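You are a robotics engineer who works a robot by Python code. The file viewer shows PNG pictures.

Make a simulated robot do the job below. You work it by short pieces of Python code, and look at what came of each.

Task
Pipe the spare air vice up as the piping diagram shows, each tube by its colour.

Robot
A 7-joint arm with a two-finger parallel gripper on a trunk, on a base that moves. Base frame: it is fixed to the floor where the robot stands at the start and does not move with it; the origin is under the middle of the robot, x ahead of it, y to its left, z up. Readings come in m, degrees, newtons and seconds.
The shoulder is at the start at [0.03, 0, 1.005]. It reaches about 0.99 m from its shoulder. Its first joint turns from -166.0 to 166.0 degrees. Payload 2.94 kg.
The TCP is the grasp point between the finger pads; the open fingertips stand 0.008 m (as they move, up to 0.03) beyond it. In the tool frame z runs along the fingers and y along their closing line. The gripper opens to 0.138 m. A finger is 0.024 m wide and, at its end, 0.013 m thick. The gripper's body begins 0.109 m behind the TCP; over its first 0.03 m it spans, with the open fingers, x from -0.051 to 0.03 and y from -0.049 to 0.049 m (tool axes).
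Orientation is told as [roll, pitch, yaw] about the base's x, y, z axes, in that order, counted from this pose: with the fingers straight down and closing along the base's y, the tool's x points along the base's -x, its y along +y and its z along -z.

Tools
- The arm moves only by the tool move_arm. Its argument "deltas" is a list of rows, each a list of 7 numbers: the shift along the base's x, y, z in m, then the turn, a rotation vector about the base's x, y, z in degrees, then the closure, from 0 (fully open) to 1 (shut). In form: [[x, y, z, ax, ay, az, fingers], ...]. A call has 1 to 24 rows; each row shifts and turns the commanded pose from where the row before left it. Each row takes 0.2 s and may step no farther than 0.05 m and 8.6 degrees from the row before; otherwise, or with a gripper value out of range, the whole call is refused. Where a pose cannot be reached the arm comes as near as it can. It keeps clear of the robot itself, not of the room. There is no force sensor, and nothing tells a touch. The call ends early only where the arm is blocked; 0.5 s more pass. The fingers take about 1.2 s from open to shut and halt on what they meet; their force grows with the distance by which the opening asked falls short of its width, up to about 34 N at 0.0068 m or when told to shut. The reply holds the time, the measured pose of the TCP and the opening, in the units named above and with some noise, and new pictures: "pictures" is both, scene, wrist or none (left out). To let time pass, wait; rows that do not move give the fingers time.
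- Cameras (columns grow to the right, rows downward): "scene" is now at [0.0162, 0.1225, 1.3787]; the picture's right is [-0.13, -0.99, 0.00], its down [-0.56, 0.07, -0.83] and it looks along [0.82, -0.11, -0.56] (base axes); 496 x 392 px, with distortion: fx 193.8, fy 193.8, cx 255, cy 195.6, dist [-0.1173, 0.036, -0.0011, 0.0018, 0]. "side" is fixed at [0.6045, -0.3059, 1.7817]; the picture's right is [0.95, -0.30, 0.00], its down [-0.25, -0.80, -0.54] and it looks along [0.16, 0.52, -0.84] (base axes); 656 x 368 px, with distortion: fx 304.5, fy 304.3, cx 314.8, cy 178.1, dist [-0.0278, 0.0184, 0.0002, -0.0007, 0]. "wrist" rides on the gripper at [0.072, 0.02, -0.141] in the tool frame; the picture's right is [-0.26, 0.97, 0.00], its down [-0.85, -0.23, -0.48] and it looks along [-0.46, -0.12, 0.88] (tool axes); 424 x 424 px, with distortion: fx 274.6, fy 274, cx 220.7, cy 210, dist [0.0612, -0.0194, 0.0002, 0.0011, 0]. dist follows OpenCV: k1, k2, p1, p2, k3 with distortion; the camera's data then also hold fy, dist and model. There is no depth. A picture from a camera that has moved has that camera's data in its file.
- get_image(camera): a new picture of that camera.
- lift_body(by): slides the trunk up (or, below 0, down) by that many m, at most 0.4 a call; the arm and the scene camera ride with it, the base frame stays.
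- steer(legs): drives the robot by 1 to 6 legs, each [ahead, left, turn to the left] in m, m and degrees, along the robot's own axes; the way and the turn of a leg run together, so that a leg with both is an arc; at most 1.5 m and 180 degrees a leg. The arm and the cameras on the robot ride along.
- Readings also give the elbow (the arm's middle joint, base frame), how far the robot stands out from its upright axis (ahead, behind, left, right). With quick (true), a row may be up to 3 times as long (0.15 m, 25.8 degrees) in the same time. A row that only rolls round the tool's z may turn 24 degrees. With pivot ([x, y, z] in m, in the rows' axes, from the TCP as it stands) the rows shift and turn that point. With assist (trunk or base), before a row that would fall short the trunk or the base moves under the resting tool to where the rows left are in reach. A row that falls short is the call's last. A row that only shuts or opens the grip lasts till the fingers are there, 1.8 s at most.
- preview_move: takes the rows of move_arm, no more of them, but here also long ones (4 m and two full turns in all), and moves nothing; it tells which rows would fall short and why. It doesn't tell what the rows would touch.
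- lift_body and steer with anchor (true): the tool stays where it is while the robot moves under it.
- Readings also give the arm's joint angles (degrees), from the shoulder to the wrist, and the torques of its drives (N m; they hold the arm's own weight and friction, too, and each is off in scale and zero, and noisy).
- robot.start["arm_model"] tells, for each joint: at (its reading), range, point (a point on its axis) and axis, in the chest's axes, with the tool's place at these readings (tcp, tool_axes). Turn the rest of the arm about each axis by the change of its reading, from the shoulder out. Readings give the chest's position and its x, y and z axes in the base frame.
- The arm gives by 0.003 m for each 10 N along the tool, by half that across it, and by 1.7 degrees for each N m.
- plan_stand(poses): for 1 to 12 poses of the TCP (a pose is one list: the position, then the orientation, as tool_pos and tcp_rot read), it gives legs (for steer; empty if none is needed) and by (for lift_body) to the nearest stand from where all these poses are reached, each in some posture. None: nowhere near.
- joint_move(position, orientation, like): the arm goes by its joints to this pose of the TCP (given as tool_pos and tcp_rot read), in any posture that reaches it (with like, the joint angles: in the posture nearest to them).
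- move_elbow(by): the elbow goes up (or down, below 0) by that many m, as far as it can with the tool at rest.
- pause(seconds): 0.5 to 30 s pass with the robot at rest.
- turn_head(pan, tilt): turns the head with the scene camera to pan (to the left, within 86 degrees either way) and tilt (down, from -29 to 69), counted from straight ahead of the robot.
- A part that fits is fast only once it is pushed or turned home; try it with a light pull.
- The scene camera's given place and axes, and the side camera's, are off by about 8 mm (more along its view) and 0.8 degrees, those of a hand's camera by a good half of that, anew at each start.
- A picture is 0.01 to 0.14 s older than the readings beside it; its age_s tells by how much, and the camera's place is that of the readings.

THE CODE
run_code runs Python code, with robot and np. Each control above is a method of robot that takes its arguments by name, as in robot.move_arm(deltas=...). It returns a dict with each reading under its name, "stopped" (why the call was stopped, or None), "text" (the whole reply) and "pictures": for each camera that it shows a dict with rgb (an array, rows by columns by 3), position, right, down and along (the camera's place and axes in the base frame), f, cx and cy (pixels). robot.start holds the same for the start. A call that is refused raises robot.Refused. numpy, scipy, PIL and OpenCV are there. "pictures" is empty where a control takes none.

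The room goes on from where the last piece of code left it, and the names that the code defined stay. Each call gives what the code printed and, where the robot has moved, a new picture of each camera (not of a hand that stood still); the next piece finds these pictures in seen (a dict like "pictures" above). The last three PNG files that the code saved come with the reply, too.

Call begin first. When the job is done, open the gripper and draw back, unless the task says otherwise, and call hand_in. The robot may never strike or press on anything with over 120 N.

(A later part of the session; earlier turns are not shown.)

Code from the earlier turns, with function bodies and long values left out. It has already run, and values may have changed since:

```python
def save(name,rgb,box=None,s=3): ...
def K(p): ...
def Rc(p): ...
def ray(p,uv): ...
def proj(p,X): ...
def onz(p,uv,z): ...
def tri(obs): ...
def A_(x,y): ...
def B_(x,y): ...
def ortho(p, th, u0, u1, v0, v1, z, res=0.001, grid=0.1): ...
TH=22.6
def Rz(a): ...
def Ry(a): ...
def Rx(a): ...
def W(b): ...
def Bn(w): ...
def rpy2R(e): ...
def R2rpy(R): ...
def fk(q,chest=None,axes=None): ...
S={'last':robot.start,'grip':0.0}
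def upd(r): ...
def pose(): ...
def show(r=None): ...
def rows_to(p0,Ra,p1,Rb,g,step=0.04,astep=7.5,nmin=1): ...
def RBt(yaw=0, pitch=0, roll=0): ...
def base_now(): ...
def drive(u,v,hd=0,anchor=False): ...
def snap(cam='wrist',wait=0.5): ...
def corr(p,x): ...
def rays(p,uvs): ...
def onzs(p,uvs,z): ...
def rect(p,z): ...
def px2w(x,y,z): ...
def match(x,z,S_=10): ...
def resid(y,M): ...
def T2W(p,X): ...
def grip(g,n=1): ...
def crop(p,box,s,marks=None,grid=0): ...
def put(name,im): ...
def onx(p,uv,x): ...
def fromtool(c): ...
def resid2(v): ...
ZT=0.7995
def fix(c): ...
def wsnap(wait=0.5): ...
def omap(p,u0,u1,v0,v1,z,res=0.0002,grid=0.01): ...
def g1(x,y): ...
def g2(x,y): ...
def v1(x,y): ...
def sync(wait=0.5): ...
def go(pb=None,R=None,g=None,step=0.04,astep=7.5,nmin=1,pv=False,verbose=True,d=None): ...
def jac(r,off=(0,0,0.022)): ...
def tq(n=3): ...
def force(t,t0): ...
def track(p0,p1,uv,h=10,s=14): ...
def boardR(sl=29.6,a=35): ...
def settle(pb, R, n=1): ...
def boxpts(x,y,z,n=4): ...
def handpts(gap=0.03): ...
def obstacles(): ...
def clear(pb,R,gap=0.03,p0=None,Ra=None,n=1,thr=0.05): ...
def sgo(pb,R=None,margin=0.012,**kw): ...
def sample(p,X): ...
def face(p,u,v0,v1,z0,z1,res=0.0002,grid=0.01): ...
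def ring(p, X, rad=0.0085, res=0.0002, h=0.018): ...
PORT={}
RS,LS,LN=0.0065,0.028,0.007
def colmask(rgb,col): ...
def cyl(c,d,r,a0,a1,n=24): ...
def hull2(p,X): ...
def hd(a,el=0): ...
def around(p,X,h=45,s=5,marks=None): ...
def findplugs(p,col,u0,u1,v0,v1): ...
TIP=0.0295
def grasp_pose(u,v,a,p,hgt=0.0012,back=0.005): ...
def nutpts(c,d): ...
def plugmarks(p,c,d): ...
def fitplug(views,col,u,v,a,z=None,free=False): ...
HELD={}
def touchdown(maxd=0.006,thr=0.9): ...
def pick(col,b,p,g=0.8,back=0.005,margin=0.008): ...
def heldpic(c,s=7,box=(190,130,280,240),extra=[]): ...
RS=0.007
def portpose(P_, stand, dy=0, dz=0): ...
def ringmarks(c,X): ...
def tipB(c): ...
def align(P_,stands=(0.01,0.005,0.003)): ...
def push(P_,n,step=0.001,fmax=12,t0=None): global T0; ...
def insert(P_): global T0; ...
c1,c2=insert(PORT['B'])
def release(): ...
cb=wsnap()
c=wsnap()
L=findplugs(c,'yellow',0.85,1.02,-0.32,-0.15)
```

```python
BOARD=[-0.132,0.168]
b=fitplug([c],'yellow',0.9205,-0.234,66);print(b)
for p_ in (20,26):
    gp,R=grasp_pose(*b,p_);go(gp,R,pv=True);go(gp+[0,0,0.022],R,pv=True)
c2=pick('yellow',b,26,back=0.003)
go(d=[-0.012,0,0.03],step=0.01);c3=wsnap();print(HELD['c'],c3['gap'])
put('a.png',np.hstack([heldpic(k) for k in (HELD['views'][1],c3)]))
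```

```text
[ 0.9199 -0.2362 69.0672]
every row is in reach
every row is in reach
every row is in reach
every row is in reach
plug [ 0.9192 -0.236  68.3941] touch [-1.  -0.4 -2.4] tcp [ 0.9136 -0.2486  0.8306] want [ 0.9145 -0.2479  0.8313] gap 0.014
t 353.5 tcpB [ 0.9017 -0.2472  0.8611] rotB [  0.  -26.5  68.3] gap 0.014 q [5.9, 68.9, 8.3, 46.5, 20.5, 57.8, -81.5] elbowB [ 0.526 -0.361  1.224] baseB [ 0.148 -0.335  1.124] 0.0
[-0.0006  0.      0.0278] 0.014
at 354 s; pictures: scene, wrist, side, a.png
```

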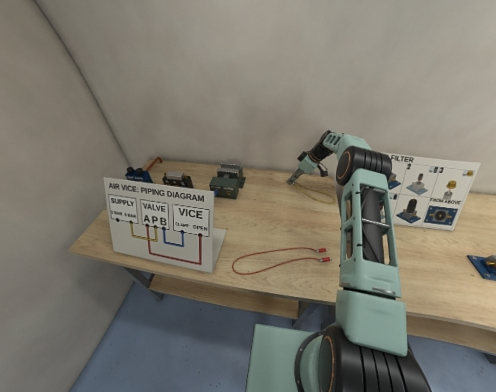

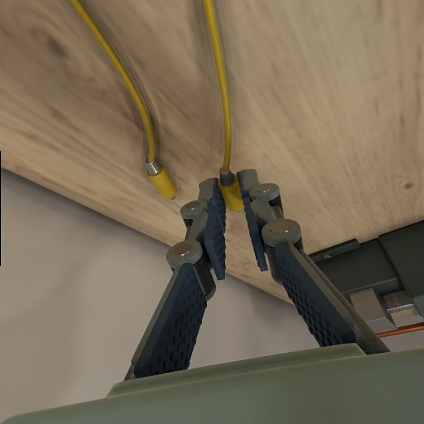

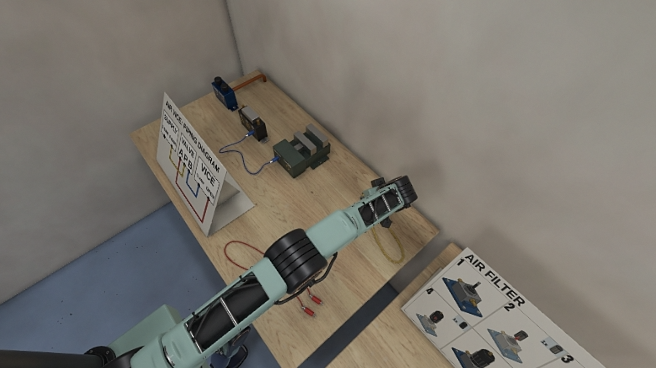

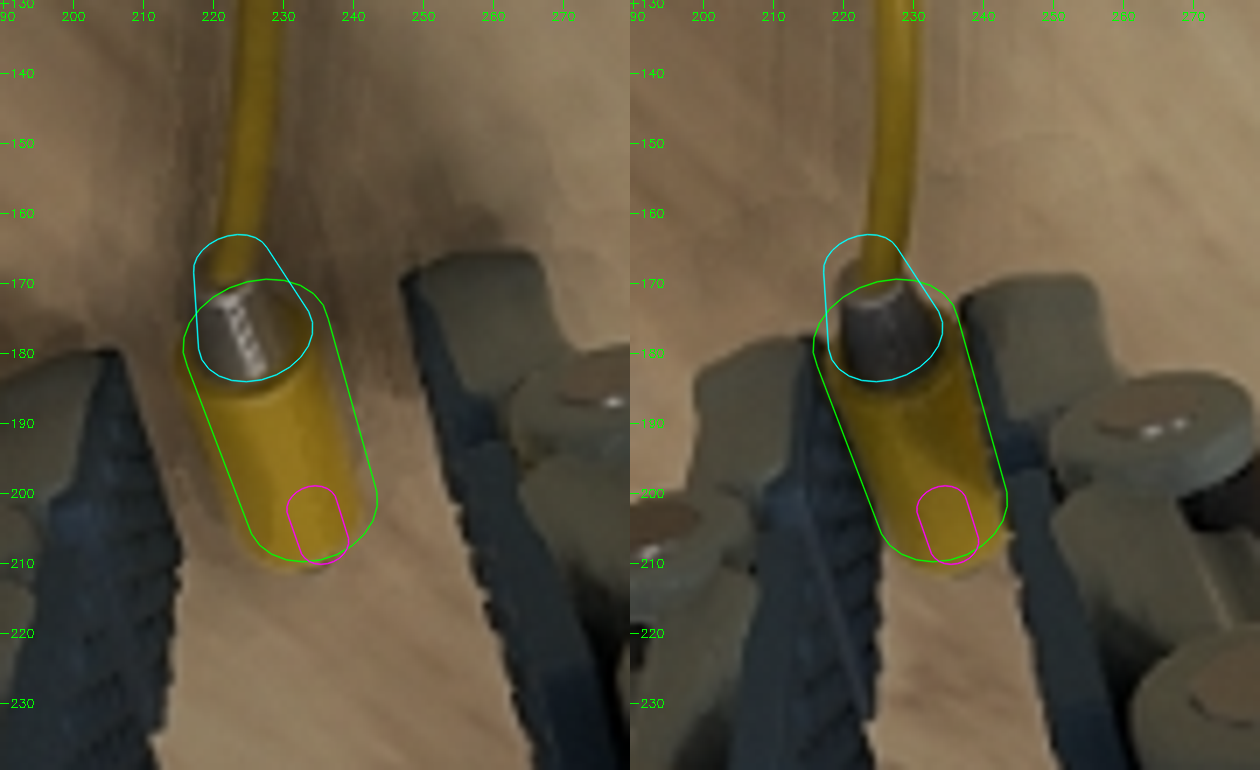

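```python
def laydown(u,v,a):
    gp,R=grasp_pose(u,v,a,HELD['p'],0.0)
    sgo(gp+[0,0,0.03],R,step=0.02);sync();go(gp+[0,0,0.015],R,verbose=False);go(gp+[0,0,0.004],R,verbose=False,step=0.006)
    print(touchdown(0.007));grip(0.85);grip(0.76);go(d=[0,0,0.035],step=0.012,verbose=False)
laydown(0.70,-0.14,70)
gp,R=grasp_pose(0.70,-0.14,70,10);sgo(gp+[0,0,0.04],R,g=0.68);c=wsnap()
L=findplugs(c,'yellow',0.65,0.75,-0.2,-0.08);print(L)
b=fitplug([c],'yellow',*L[0][:3]);print(b)
put('a.png',around(c,W([*b[:2],ZT]),35,8,plugmarks(c,W([*b[:2],ZT+RS]),hd(b[2]))))
```

```text
clear {'table': 0.028}
t 356.7 tcpB [ 0.6934 -0.154   0.8633] rotB [  0.  -26.2  69.9] gap 0.014 q [6.7, 41.3, 18.0, 106.4, 28.9, 24.6, -89.4] elbowB [ 0.437 -0.348  1.371] baseB [ 0.148 -0.335  1.124] 0.0
[ 0.1932  0.0507 -1.4385]
clear {'table': 0.035}
t 367.8 tcpB [ 0.6985 -0.1474  0.8715] rotB [ -0.3 -10.   70.3] gap 0.0438 q [-17.0, 40.7, -2.2, 96.9, 15.5, 37.5, -66.5] elbowB [ 0.429 -0.257  1.372] baseB [ 0.148 -0.335  1.123] 0.0
[(np.float64(0.7007), np.float64(-0.1361), np.float64(76.0), np.int32(347))]
[ 0.6997 -0.1401 76.4612]
at 368 s; pictures: scene, wrist, side, a.png
```

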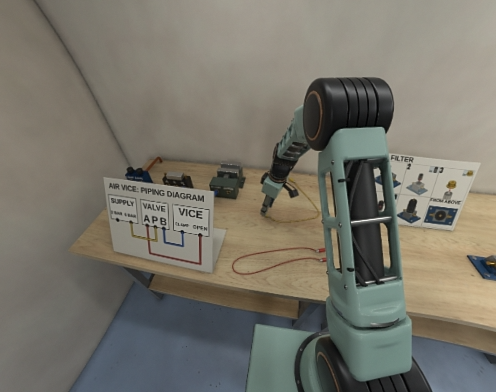

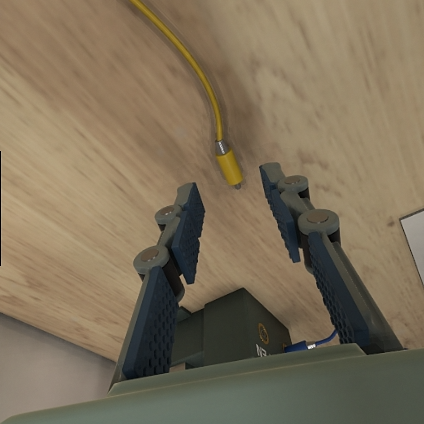

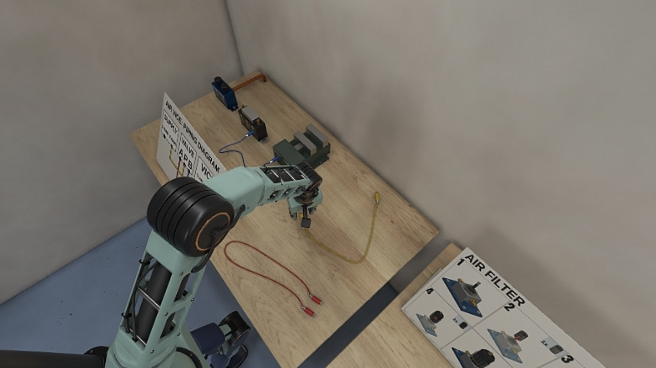

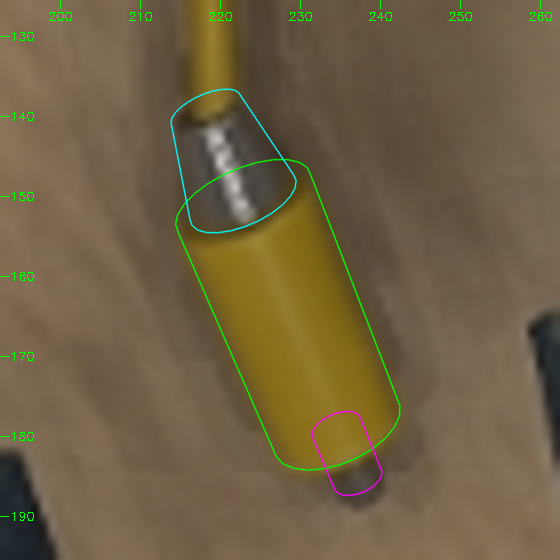

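```python
c2=pick('yellow',b,11)
HELD['c']=HELD['c']+0.0005*HELD['up']+0.0008*HELD['d']+np.array([0,0.0004,0])
go(d=[0,0,0.03],step=0.01);c3=wsnap();print(HELD['c'],c3['gap'])
put('a.png',np.hstack([heldpic(k) for k in (HELD['views'][1],c3)]))
sgo([0.715,-0.14,0.96],RBt(0,3),step=0.02)
drive(0.145,-0.10);sync()
```

```text
plug [ 0.6996 -0.1397 77.0471] touch [ 0.  -0.2 -2.7] tcp [ 0.6959 -0.1482  0.8304] want [ 0.6977 -0.1479  0.8307] gap 0.014
t 379.7 tcpB [ 0.6955 -0.1481  0.8602] rotB [  0.2 -11.3  77.1] gap 0.014 q [-13.1, 42.0, 1.8, 96.6, 14.6, 37.2, -73.9] elbowB [ 0.436 -0.27   1.37 ] baseB [ 0.148 -0.335  1.123] 0.0
[-0.0045  0.0004  0.0251] 0.014
clear {'table': 0.03}
t 382.9 tcpB [ 0.713  -0.141   0.9594] rotB [ 0.1 -3.  -0. ] gap 0.014 q [-37.8, 39.1, -26.5, 86.5, 18.9, 55.9, 6.8] elbowB [ 0.385 -0.187  1.387] baseB [ 0.148 -0.335  1.123] 0.0
t 385.6 tcpB [0.7087 0.0927 0.9603] rotB [ 0.2 -3.   0.2] gap 0.014 q [-37.8, 39.0, -26.5, 86.5, 18.9, 55.9, 6.8] elbowB [0.383 0.043 1.385] baseB [ 0.143 -0.099  1.123] 0.4
at 386 s; pictures: scene, wrist, side, a.png
```

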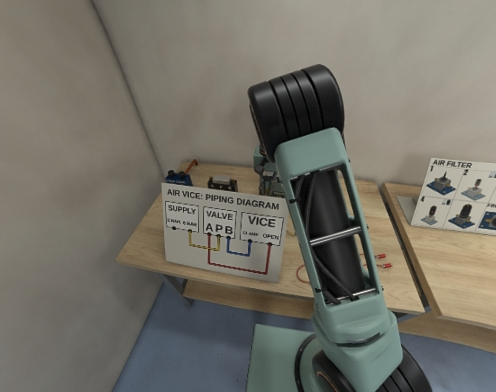

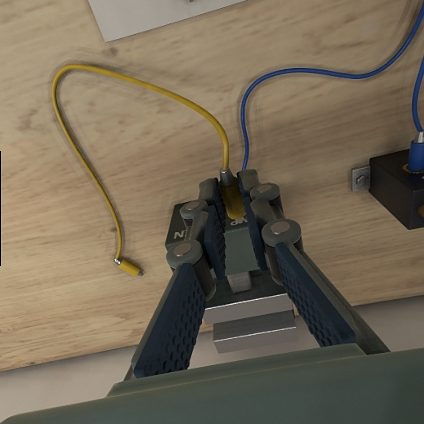

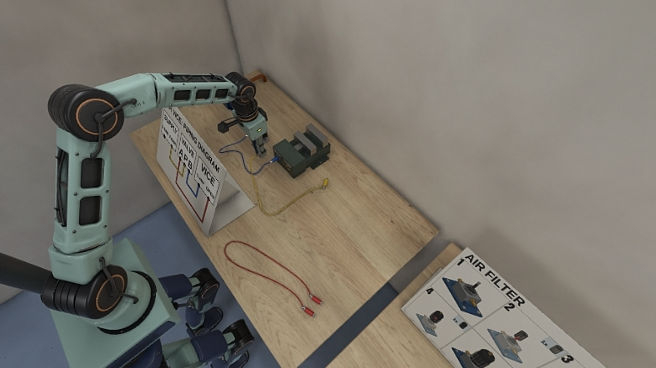

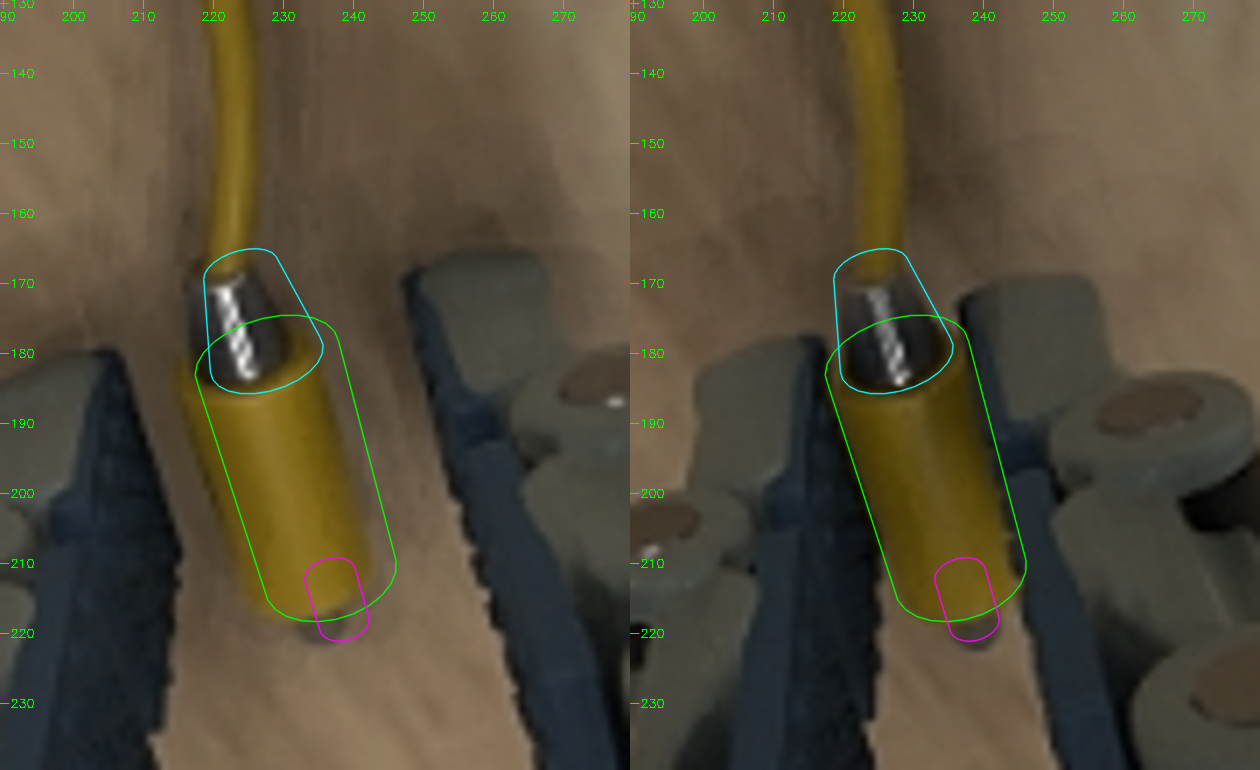

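```python
drive(0.145,0.16,anchor=True);sync()
sgo([0.72,0.20,0.95],RBt(0,3),step=0.015)
sgo([0.73,0.311,0.93],RBt(0,8),step=0.015)
pb,R=portpose(PORT['P'],0.015);print(pb)
sgo(pb,R,step=0.015);sync()
c,X=align(PORT['P'],(0.009,0.005,0.003))
put('a.png',heldpic(c,7,(185,150,295,280),ringmarks(c,PORT['P'])))
put('b.png',crop(snap('side'),(190,80,380,260),5))
```

```text
t 392.0 tcpB [0.707  0.0947 0.96  ] rotB [ 0.2 -3.   0.2] gap 0.014 q [-12.4, 34.4, -27.1, 94.7, 19.9, 52.6, -22.5] elbowB [0.399 0.192 1.404] baseB [0.145 0.165 1.123] 0.0
clear {'board': 0.03, 'vice': 0.045, 'valve': 0.044}
t 394.5 tcpB [0.7196 0.1994 0.9502] rotB [ 0.2 -3.   0.3] gap 0.014 q [-22.4, 36.2, -25.4, 92.8, 18.9, 52.1, -10.1] elbowB [0.4   0.239 1.394] baseB [0.145 0.165 1.123] 0.0
clear {'board': 0.036, 'valve': 0.032}
t 396.5 tcpB [0.7308 0.3111 0.9291] rotB [ 0.2 -8.1  0.1] gap 0.014 q [-34.4, 39.2, -25.7, 92.1, 19.9, 45.2, 1.5] elbowB [0.392 0.293 1.382] baseB [0.145 0.165 1.123] 0.0
[0.7337 0.311  0.8698]
clear {'board': 0.022, 'valve': 0.027, 'table': 0.039}
t 398.0 tcpB [0.7343 0.3099 0.8686] rotB [  0.2 -11.1  -0.1] gap 0.014 q [-32.8, 43.8, -22.5, 95.8, 22.5, 33.8, -0.4] elbowB [0.41  0.294 1.36 ] baseB [0.145 0.165 1.123] 0.0
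err mm [14.4  0.4  0.2] score 0.70 axis [ 1.    -0.     0.002]
err mm [ 9.9 -0.5 -0.7] score 0.61 axis [ 1.    -0.001  0.001]
err mm [ 4.2  0.2 -0.3] score 0.44 axis [ 1.  0. -0.]
err mm [3.1 0.2 0.5] score 0.41
at 403 s; pictures: scene, wrist, side, a.png, b.png
```

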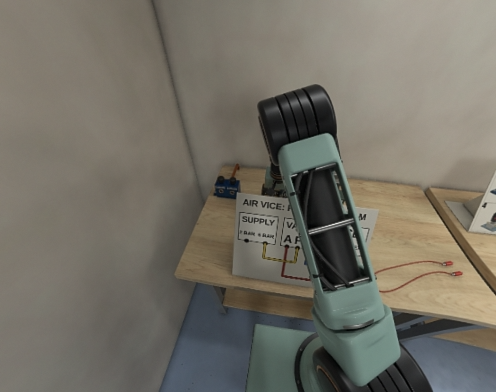

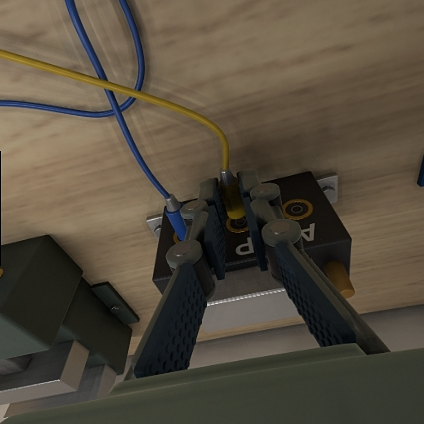

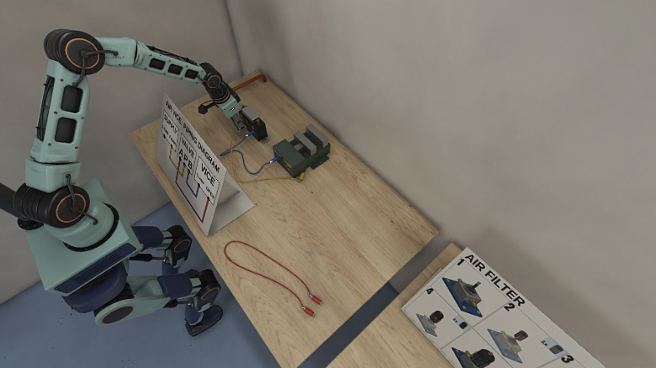

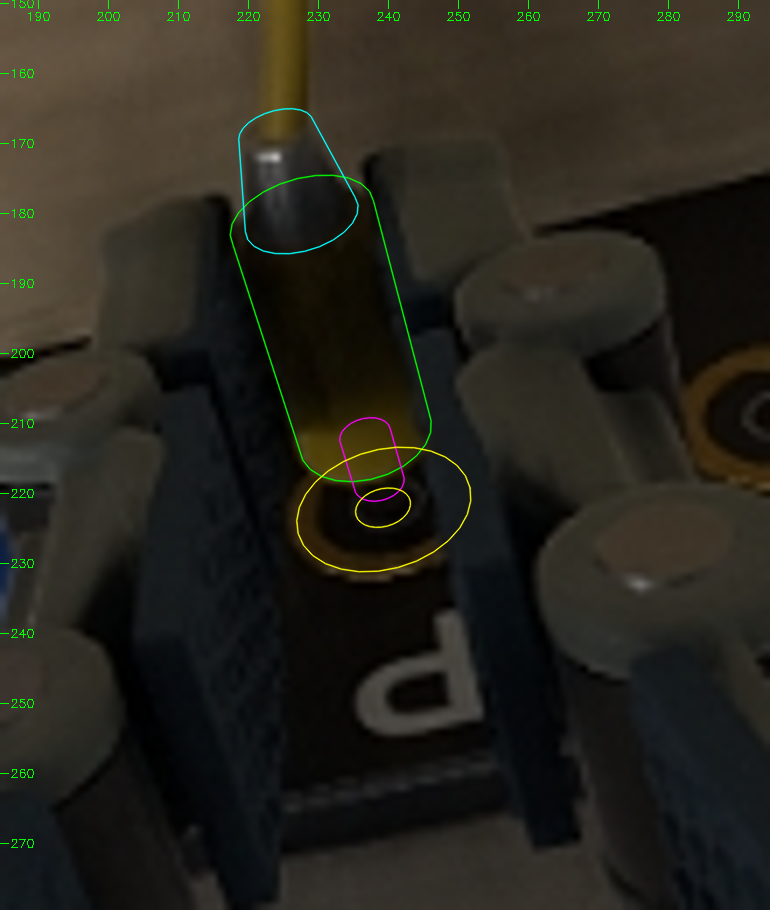

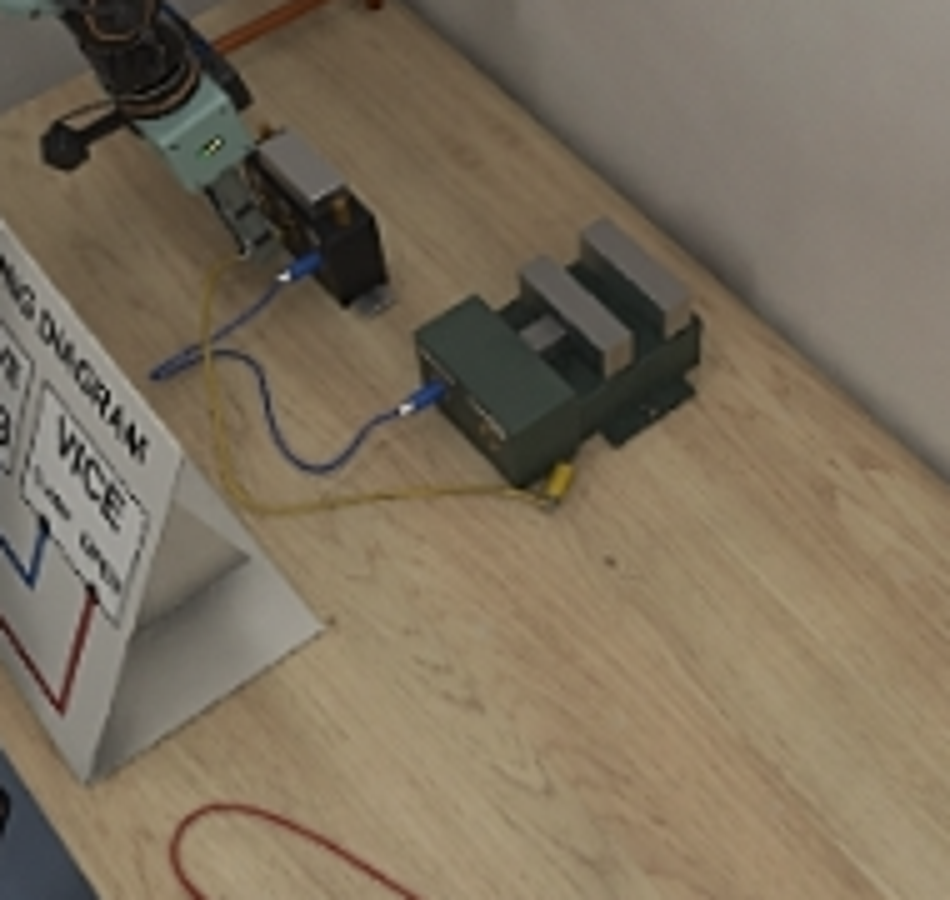

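```python
c1,c2=insert(PORT['P'])
put('a.png',np.hstack([heldpic(k,7,(195,160,285,260),ringmarks(k,PORT['P'])) for k in (c1,c2)]))
```

```text
0 cmd 0.7484 tip [-0.5  0.3 -1. ] F [2.  0.7 2. ]
1 cmd 0.7499 tip [-1.   0.  -0.9] F [3.5 1.1 1.4]
2 cmd 0.7514 tip [-0.2 -0.1 -0.3] F [4.8 1.2 0.9]
3 cmd 0.7529 tip [ 1.1  0.  -0.8] F [6.1 0.4 0.4]
4 cmd 0.7544 tip [ 1.2  0.3 -1.3] F [6.7 0.5 0.4]
5 cmd 0.7559 tip [ 2.  -1.3 -0.8] F [8.8 0.9 0.2]
6 cmd 0.7574 tip [ 2.5 -0.1 -0.7] F [10.9  1.3 -0. ]
7 cmd 0.7589 tip [ 3.3 -0.1 -0.6] F [12.7  1.7 -0.5]
8 cmd 0.7604 tip [ 3.7  0.  -0.7] F [14.6  0.8 -2.2]
9 cmd 0.7619 tip [ 7.1  0.6 -0.9] F [10.7  0.8  0.2]
10 cmd 0.7634 tip [ 7.4  0.6 -0.8] F [12.5  0.1 -0.2]
11 cmd 0.7649 tip [ 7.5  1.2 -1. ] F [14.8  0.8 -0.6]
12 cmd 0.7664 tip [ 7.5  1.2 -1.1] F [16.9  1.1 -0.4]
13 cmd 0.7679 tip [ 7.8 -0.2 -1.2] F [20.4  1.5 -0.4]
 pull cmd 0.7599 tip [ 7.8 -0.4 -0.3] F [8.1 2.1 0.2]
 pull cmd 0.7589 tip [ 7.8 -0.3 -0.3] F [6.4 1.8 0.9]
 pull cmd 0.7579 tip [ 7.7 -0.4 -0.7] F [4.6 1.5 1. ]
 pull cmd 0.7569 tip [ 7.6  0.4 -1.1] F [2.9 1.4 1.2]
 pull cmd 0.7559 tip [ 7.8 -0.  -0.8] F [0.7 0.5 1.3]
 pull cmd 0.7549 tip [ 7.3  0.4 -1.6] F [-2.4 -0.2  0.7]
 pull cmd 0.7539 tip [ 7.2  0.4 -1.7] F [-4.1 -0.7  0.8]
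 pull cmd 0.7529 tip [ 7.9 -0.  -0.6] F [-5.9  0.3  0.9]
rest [-1.1  0.1 -0.3]
at 436 s; pictures: scene, wrist, side, a.png
```

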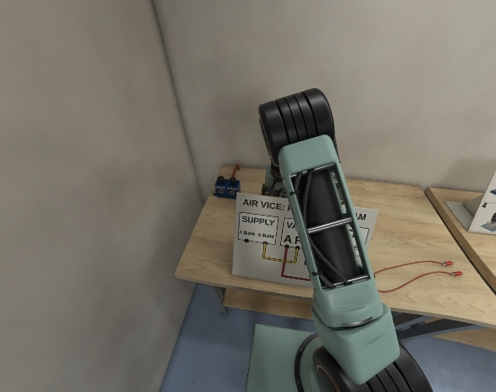

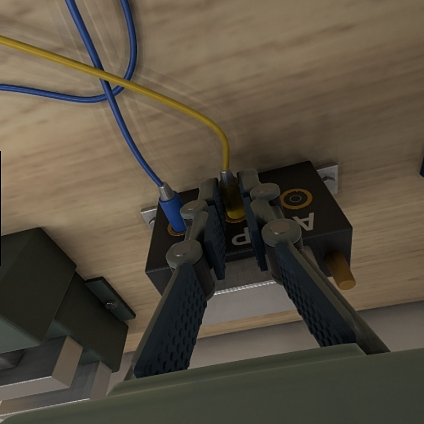

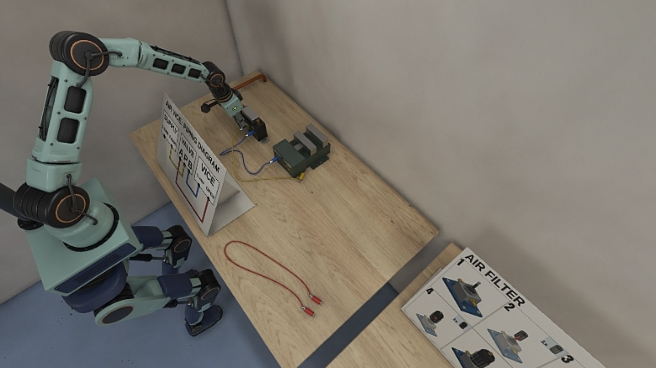

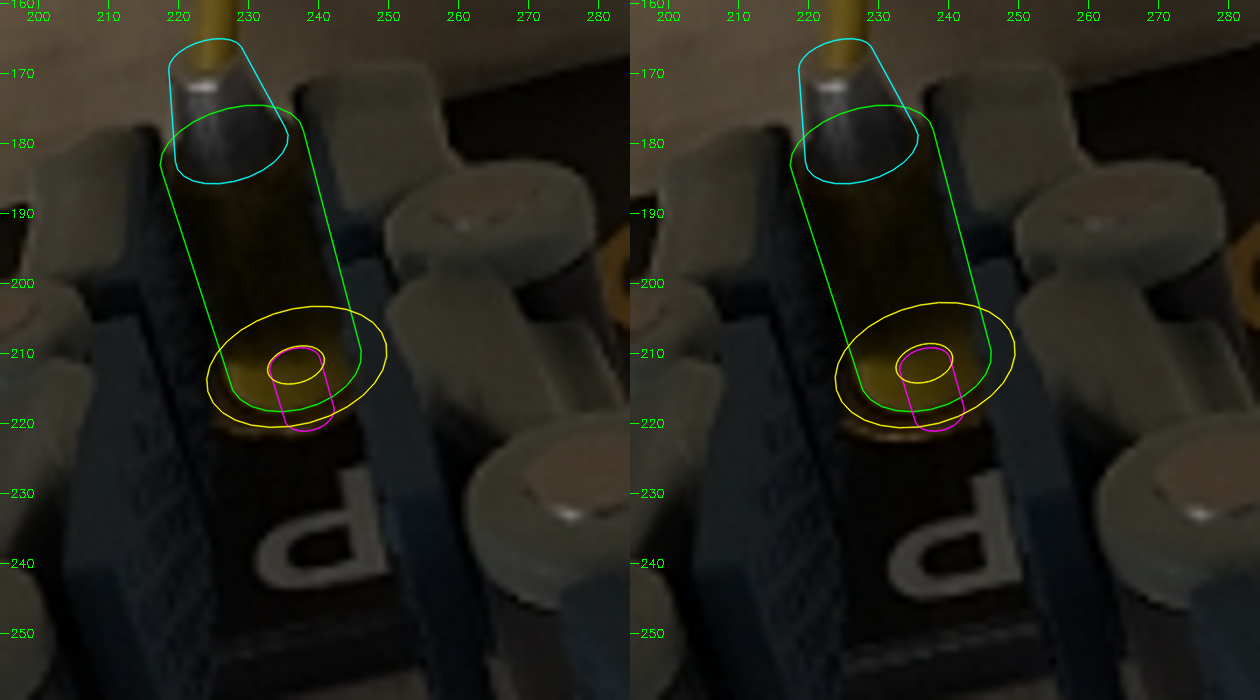

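```python
release()
sgo([0.73,0.25,0.98],RBt(0,0),g=0.5)
drive(0.145,-0.05);sync()
sgo([0.79,-0.05,0.95],RBt(10,-5));c=wsnap()
sgo([0.76,-0.05,0.93],RBt(50,5));c2=wsnap()
put('a.png',np.hstack([omap(k,0.62,0.88,-0.1,0.12,ZT+0.004,0.0003,0.02) for k in (c,c2)]))
print(findplugs(c,'yellow',0.7,0.9,-0.1,0.02),findplugs(c2,'yellow',0.7,0.9,-0.1,0.02))
```

```text
clear {'board': 0.049, 'valve': 0.02}
t 440.5 tcpB [0.7292 0.2521 0.9802] rotB [-0.2 -0.1 -0. ] gap 0.0686 q [-27.1, 38.5, -26.6, 83.5, 18.1, 62.3, -3.1] elbowB [0.403 0.257 1.388] baseB [0.145 0.165 1.123] 0.0
t 442.8 tcpB [0.7302 0.0352 0.9803] rotB [-0.1 -0.1  0. ] gap 0.0686 q [-27.1, 38.5, -26.6, 83.5, 18.2, 62.2, -3.1] elbowB [0.405 0.044 1.386] baseB [ 0.148 -0.055  1.123] -0.2
clear {'vice': 0.031}
t 444.4 tcpB [ 0.7896 -0.0484  0.9511] rotB [0.4 5.  9.9] gap 0.0686 q [-12.1, 52.6, -22.5, 61.7, 17.7, 73.9, -18.8] elbowB [ 0.479 -0.003  1.317] baseB [ 0.149 -0.05   1.124] -0.2
clear {'vice': 0.021}
t 446.6 tcpB [ 0.7601 -0.0497  0.9295] rotB [-0.1 -5.  50.1] gap 0.0686 q [-6.1, 41.4, -10.9, 84.0, 14.0, 52.9, -60.5] elbowB [ 0.441 -0.033  1.372] baseB [ 0.149 -0.05   1.124] -0.2
[(np.float64(0.8062), np.float64(-0.0021), np.float64(24.5), np.int32(313))] [(np.float64(0.8087), np.float64(-0.0018), np.float64(35.0), np.int32(391))]
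at 447 s; pictures: scene, wrist, side, a.png
```

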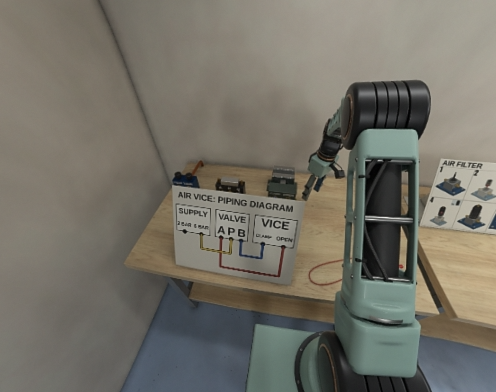

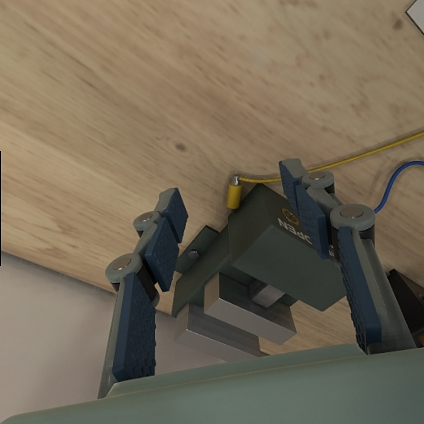

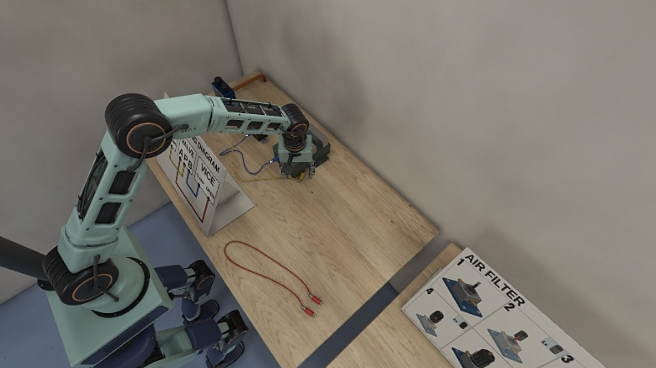

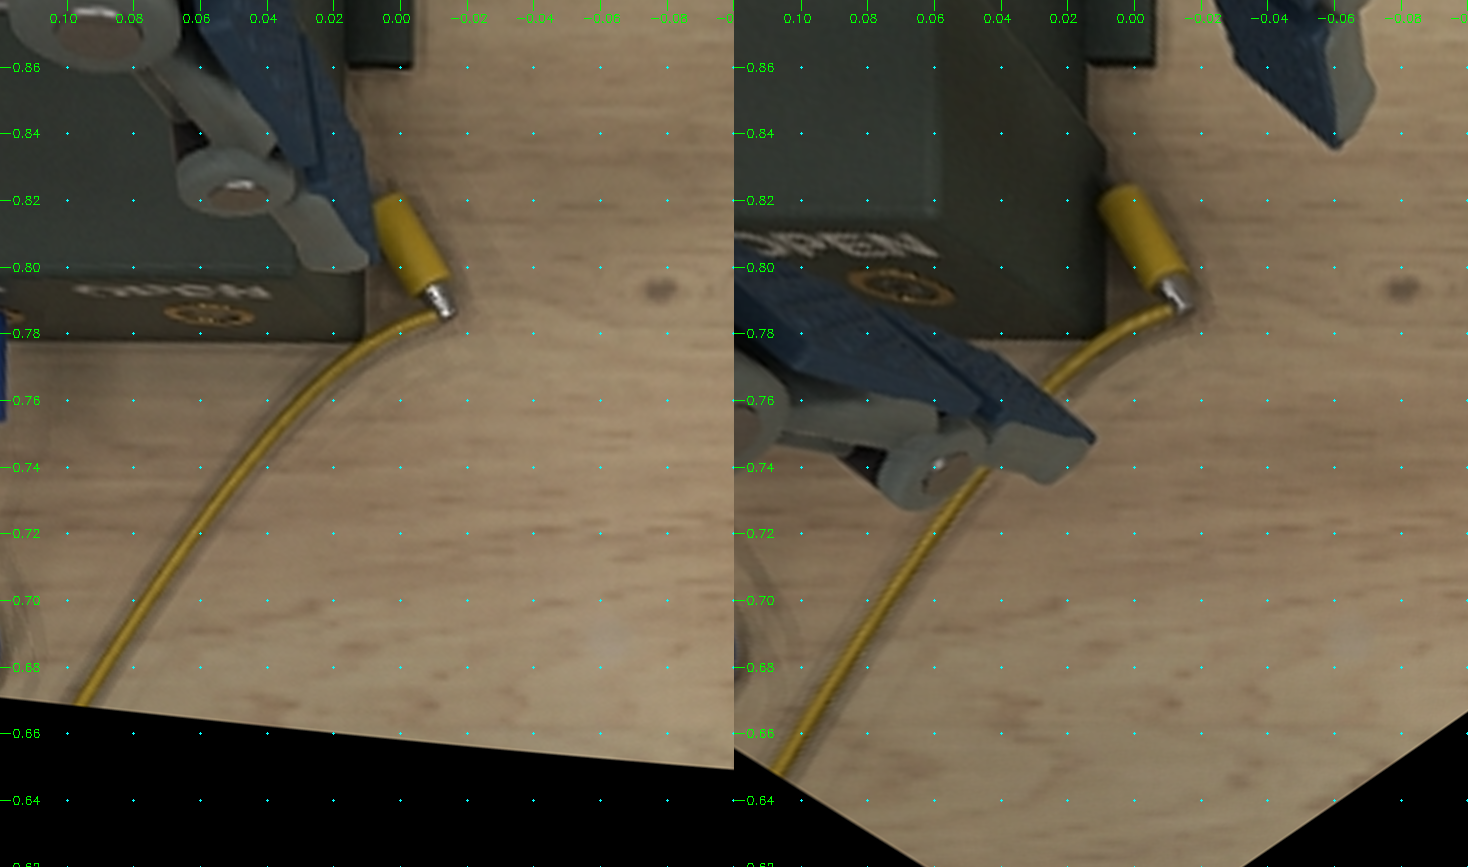

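```python
def tubepts(p,col,u0,u1,v0,v1,z):
    im=ortho(p,TH,u0,u1,v0,v1,z,0.0005,0);yy,xx=np.nonzero(colmask(im,col)>0.6);return np.c_[u1-yy*.0005,v1-xx*.0005]
def linefit(Q):
    m=Q.mean(0);w_,e=np.linalg.eigh(np.cov(Q.T));d=e[:,1]*np.sign(e[0,1]);return m,np.degrees(np.arctan2(d[1],d[0]))
m,a=linefit(tubepts(c,'yellow',0.72,0.745,0.02,0.08,ZT+0.002));print(m,a)
gp=np.array([m[0],m[1],ZT+TIP]);R=RBt(a,0);print(clear(gp,R,0.016))
sgo([0.73,0.02,0.95],RBt(0,0),g=0.87)
sgo(gp+[0,0,0.10],R);sgo(gp+[0,0,0.025],R,step=0.015,margin=0.006);c=sync()
put('a.png',crop(c,(150,90,330,300),4,[(proj(c,W([*m,ZT+0.002])),(255,0,0)),(proj(c,W([*Bn(c['tp'])[:2],ZT+0.002])),(0,255,0))],20))
```

```text
[0.7331 0.0527] -37.96105037338494
{'vice': 0.009, 'table': -0.001}
clear {'vice': 0.032}
t 449.0 tcpB [0.7287 0.0207 0.9493] rotB [ 0.1  0.  -0.2] gap 0.0177 q [-24.7, 40.1, -25.2, 85.7, 18.9, 58.3, -5.2] elbowB [0.415 0.038 1.379] baseB [ 0.149 -0.05   1.122] -0.2
clear {'vice': 0.022}
t 450.8 tcpB [0.7328 0.0524 0.9299] rotB [  0.1   0.1 -37.9] gap 0.0177 q [-32.3, 45.1, -33.1, 84.0, 27.0, 58.9, 30.6] elbowB [0.42  0.076 1.355] baseB [ 0.149 -0.05   1.122] -0.2
clear {'vice': 0.012, 'table': 0.024}
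t 452.2 tcpB [0.732  0.0532 0.8536] rotB [  0.    0.2 -37.8] gap 0.0177 q [-30.2, 51.5, -29.4, 85.6, 29.8, 51.0, 28.6] elbowB [0.445 0.082 1.322] baseB [ 0.149 -0.05   1.122] -0.2
at 453 s; pictures: scene, wrist, side, a.png
```

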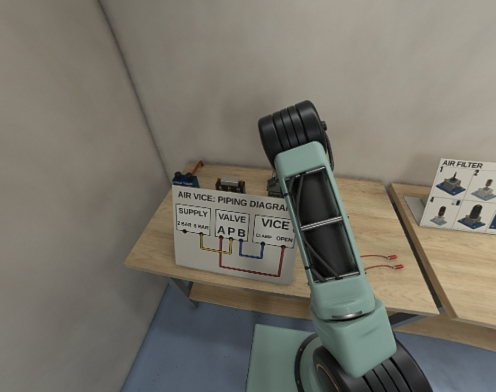

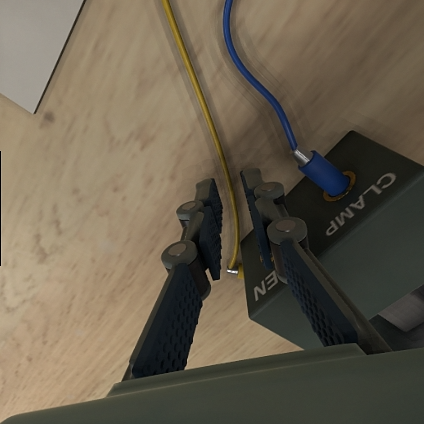

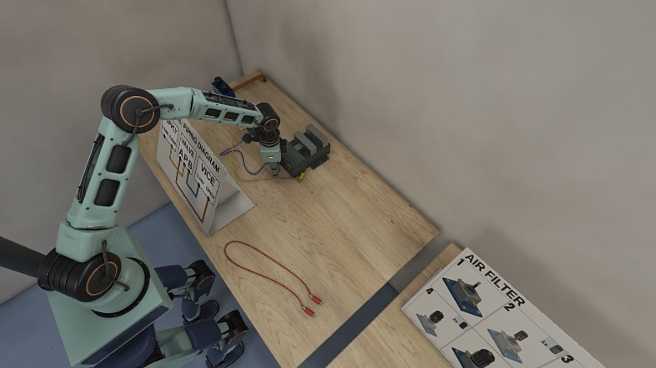

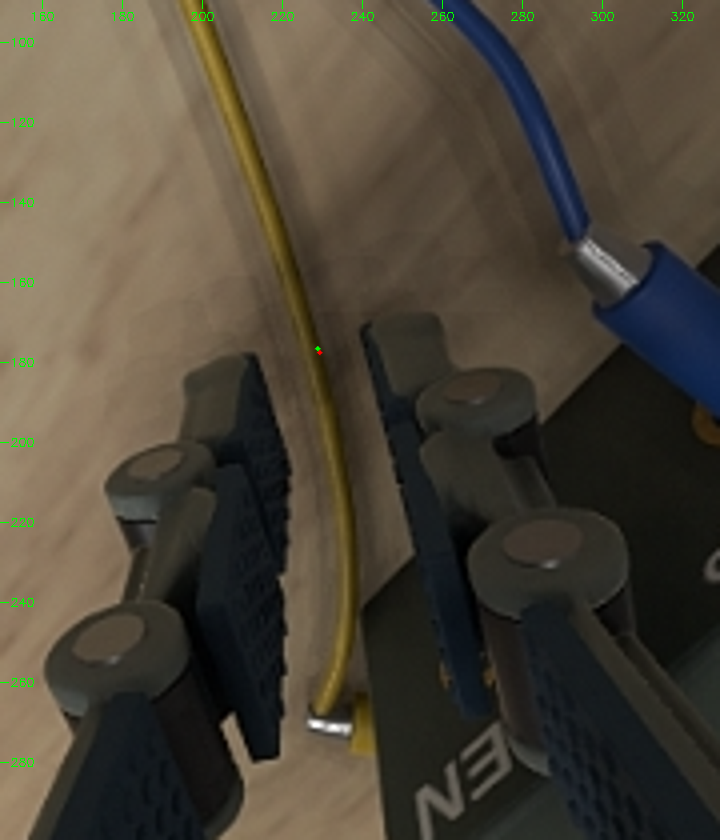

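```python
go([m[0],m[1],ZT+TIP+0.012],verbose=False);grip(0.92)
go([m[0],m[1],ZT+TIP+0.003],step=0.005,verbose=False);print(touchdown(0.007,2.0))
grip(0.975);print(S['last']['finger_gap'])
go(d=[0,0,0.008],step=0.004);t0=tq(2)
sgo([0.70,0.02,0.838],step=0.008,margin=0.005);print(force(tq(1),t0))
sgo([0.675,-0.025,0.838],step=0.008);print(force(tq(1),t0),S['last']['finger_gap'])
put('b.png',crop(snap('side'),(190,80,380,260),5))
```

```text
[ 0.2737 -0.0301 -2.5805]
0.0041
t 464.2 tcpB [0.7334 0.0528 0.8358] rotB [  0.    0.  -38.1] gap 0.0041 q [-29.5, 53.2, -28.4, 85.5, 30.4, 49.1, 28.5] elbowB [0.451 0.081 1.315] baseB [ 0.149 -0.05   1.122] -0.2
clear {'board': 0.026, 'vice': 0.013, 'table': 0.005}
t 466.8 tcpB [0.7001 0.0179 0.8386] rotB [  0.1   0.  -38.1] gap 0.0041 q [-28.9, 48.7, -29.3, 95.2, 31.8, 44.6, 22.7] elbowB [0.437 0.071 1.34 ] baseB [ 0.149 -0.05   1.122] -0.2
[ 0.0485 -0.2741 -2.6084]
Traceback (most recent call last):
  File "code50", line 7, in <module>
    sgo([0.675,-0.025,0.838],step=0.008);print(force(tq(1),t0),S['last']['finger_gap'])
    ~~~^^^^^^^^^^^^^^^^^^^^^^^^^^^^^^^^^
  File "code23", line 33, in sgo
    if bad: raise RuntimeError('clearance %s'%c)
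            ^^^^^^^^^^^^^^^^^^^^^^^^^^^^^^^^^^^^
RuntimeError: clearance {'board': 0.001, 'vice': 0.039, 'table': 0.008}
at 467 s; pictures: scene, wrist, side
```

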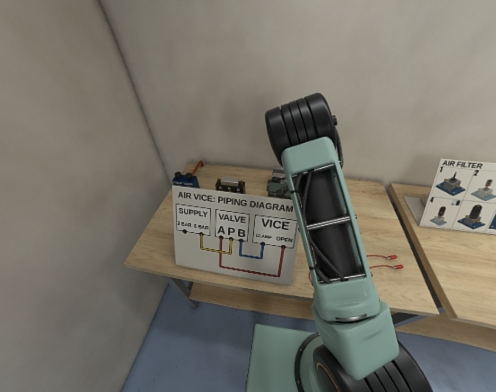

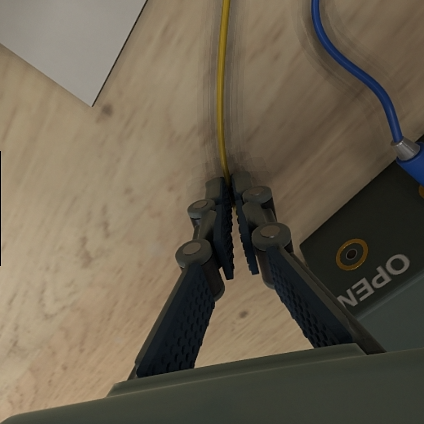

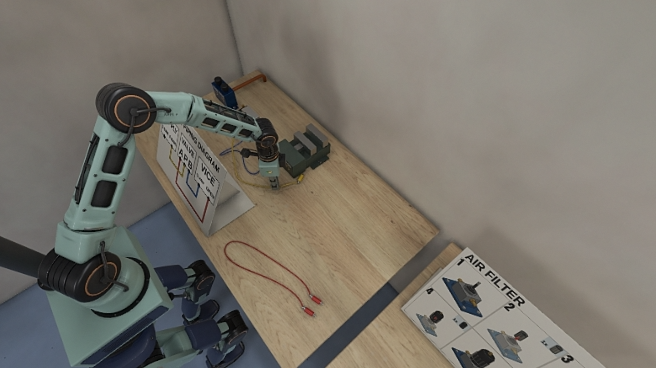

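```python
sgo([0.70,-0.02,0.838],RBt(-62,0),step=0.008,astep=4);print(force(tq(1),t0),S['last']['finger_gap'])
put('b.png',crop(snap('side'),(190,80,380,260),5))
```

```text
clear {'board': 0.026, 'vice': 0.037, 'table': 0.008}
t 469.0 tcpB [ 0.7013 -0.0211  0.837 ] rotB [  0.1  -0.3 -62.2] gap 0.0041 q [-28.3, 49.8, -34.3, 96.1, 36.6, 45.7, 39.1] elbowB [0.444 0.069 1.334] baseB [ 0.149 -0.05   1.122] -0.2
[-0.1933 -0.7482 -1.8749] 0.0041
at 470 s; pictures: scene, wrist, side, b.png
```

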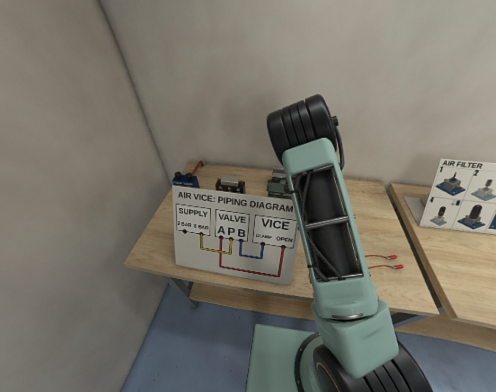

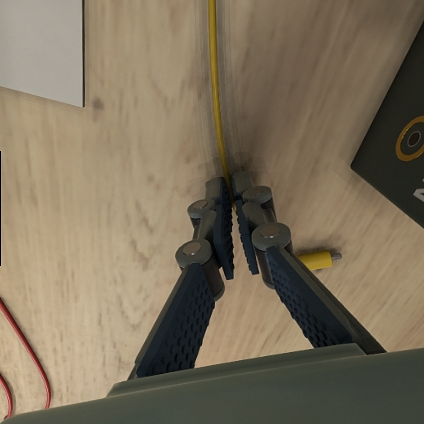

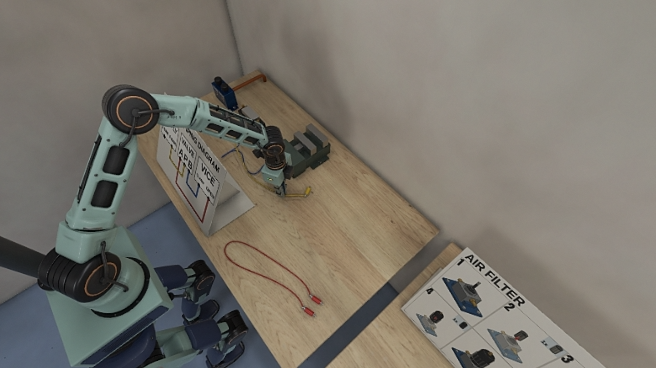

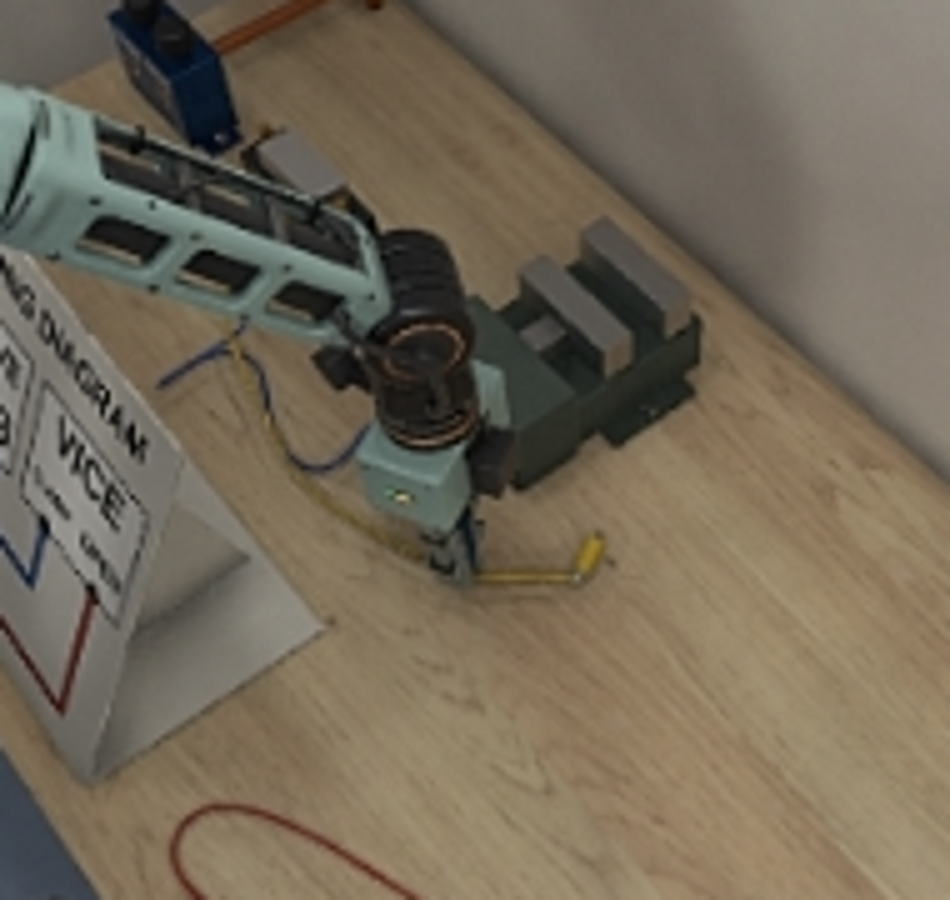

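```python
go(d=[0,0,-0.007],step=0.004,verbose=False);grip(0.85);go(d=[0,0,0.06],step=0.015)
sgo([0.76,-0.09,0.89],RBt(20,8),g=0.6);c=wsnap()
L=findplugs(c,'yellow',0.68,0.86,-0.18,0.0);print(L)
put('a.png',omap(c,0.66,0.86,-0.18,0.04,ZT+RS,0.0003,0.02))
```

```text
t 473.0 tcpB [ 0.701  -0.0185  0.8902] rotB [  0.   -0.3 -61.9] gap 0.0208 q [-31.1, 44.8, -38.3, 95.9, 33.7, 51.2, 41.1] elbowB [0.419 0.067 1.355] baseB [ 0.149 -0.05   1.122] -0.2
clear {'board': 0.041, 'vice': 0.016}
t 475.7 tcpB [ 0.7615 -0.0908  0.8898] rotB [ 0.1 -8.1 19.9] gap 0.055 q [-5.8, 43.3, -15.8, 89.5, 21.4, 42.7, -40.4] elbowB [ 0.448 -0.038  1.363] baseB [ 0.149 -0.05   1.122] -0.2
[(np.float64(0.7791), np.float64(-0.0579), np.float64(27.4), np.int32(340))]
at 476 s; pictures: scene, wrist, side, a.png
```

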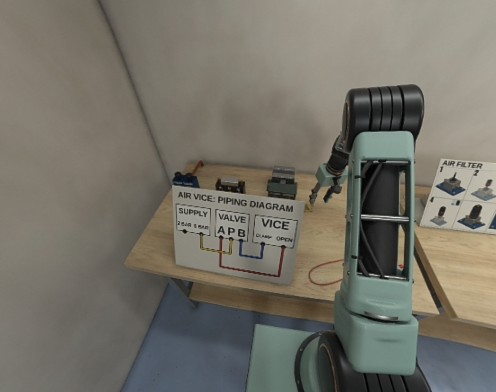

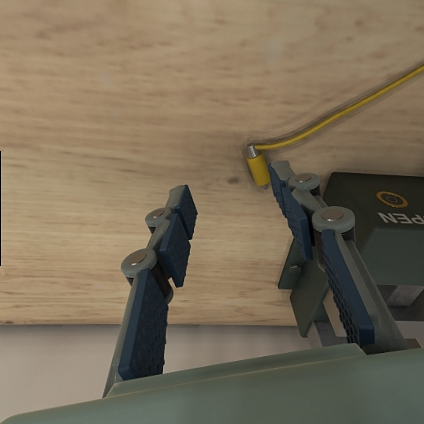

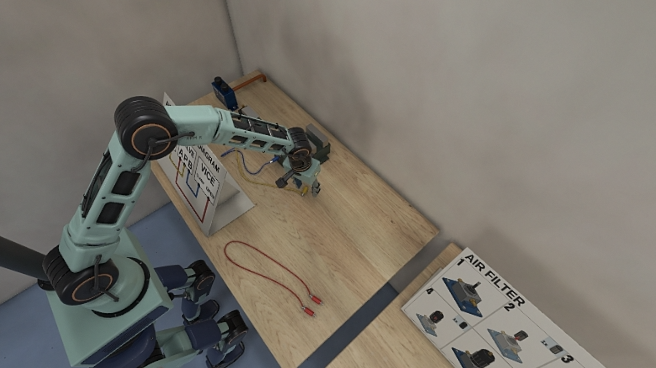

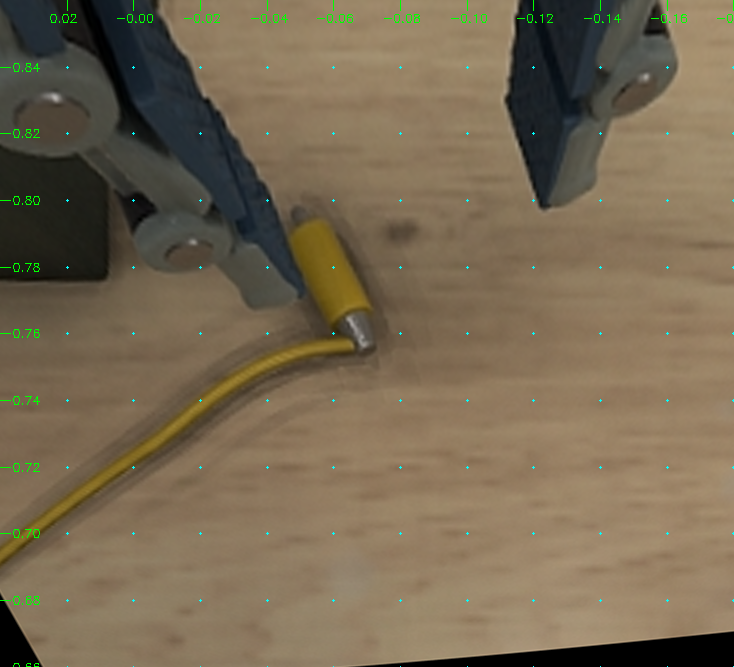

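```python
def pick(col,b,p,g=0.8,back=0.005,margin=0.008,yaw=None):
    def gpz(b): return grasp_pose(b[0],b[1],b[2] if yaw is None else yaw,p,0.0,back)
    gp,R=gpz(b)
    sgo(gp+[0,0,0.022],R,g=g,verbose=False,step=0.02,margin=margin);c=sync()
    b=fitplug([c],col,*b);gp,R=gpz(b)
    go(gp+[0,0,0.016],R,verbose=False);go(gp+[0,0,0.004],R,verbose=False,step=0.006)
    F=touchdown(0.007);c1=wsnap()
    grip(0.84);grip(0.87);grip(1.0);c2=wsnap()
    print('plug',b,'touch',F.round(1),'tcp',Bn(c2['tp']),'want',gp,'gap',c2['gap'])
    pr=np.radians(p)
    d=np.array([-np.cos(pr),0,np.sin(pr)]);up=np.array([-np.sin(pr),0,-np.cos(pr)])
    cen=np.array([0.012,0,TIP])+up*RS;cen=cen+d*((np.array([-0.012,0,TIP])-cen)@d+back-LS/2)
    cen=cen+0.0005*up+0.0008*d+np.array([0,0.0004,0])
    HELD.update(col=col,p=p,d=d,up=up,c=cen,views=[c,c1,c2])
    return c2
b=fitplug([c],'yellow',0.7765,-0.0595,27);print(b)
c2=pick('yellow',b,10,g=0.76,yaw=7,back=0.004)
go(d=[-0.005,0,0.03],step=0.01);c3=wsnap();print(HELD['c'],c3['gap'])
put('a.png',np.hstack([heldpic(k) for k in (HELD['views'][1],c3)]))
```

```text
[ 0.776  -0.0596 26.806 ]
plug [ 0.7764 -0.0589 27.5209] touch [ 1.   0.2 -2.3] tcp [ 0.7694 -0.0591  0.8312] want [ 0.7696 -0.0598  0.8306] gap 0.014
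t 490.6 tcpB [ 0.7637 -0.0591  0.8595] rotB [  0.1 -10.    7.2] gap 0.014 q [-11.6, 45.5, -18.0, 92.4, 24.5, 35.8, -26.4] elbowB [ 0.45  -0.009  1.352] baseB [ 0.149 -0.05   1.122] -0.2
[-0.0035  0.0004  0.0246] 0.014
at 491 s; pictures: scene, wrist, side, a.png
```

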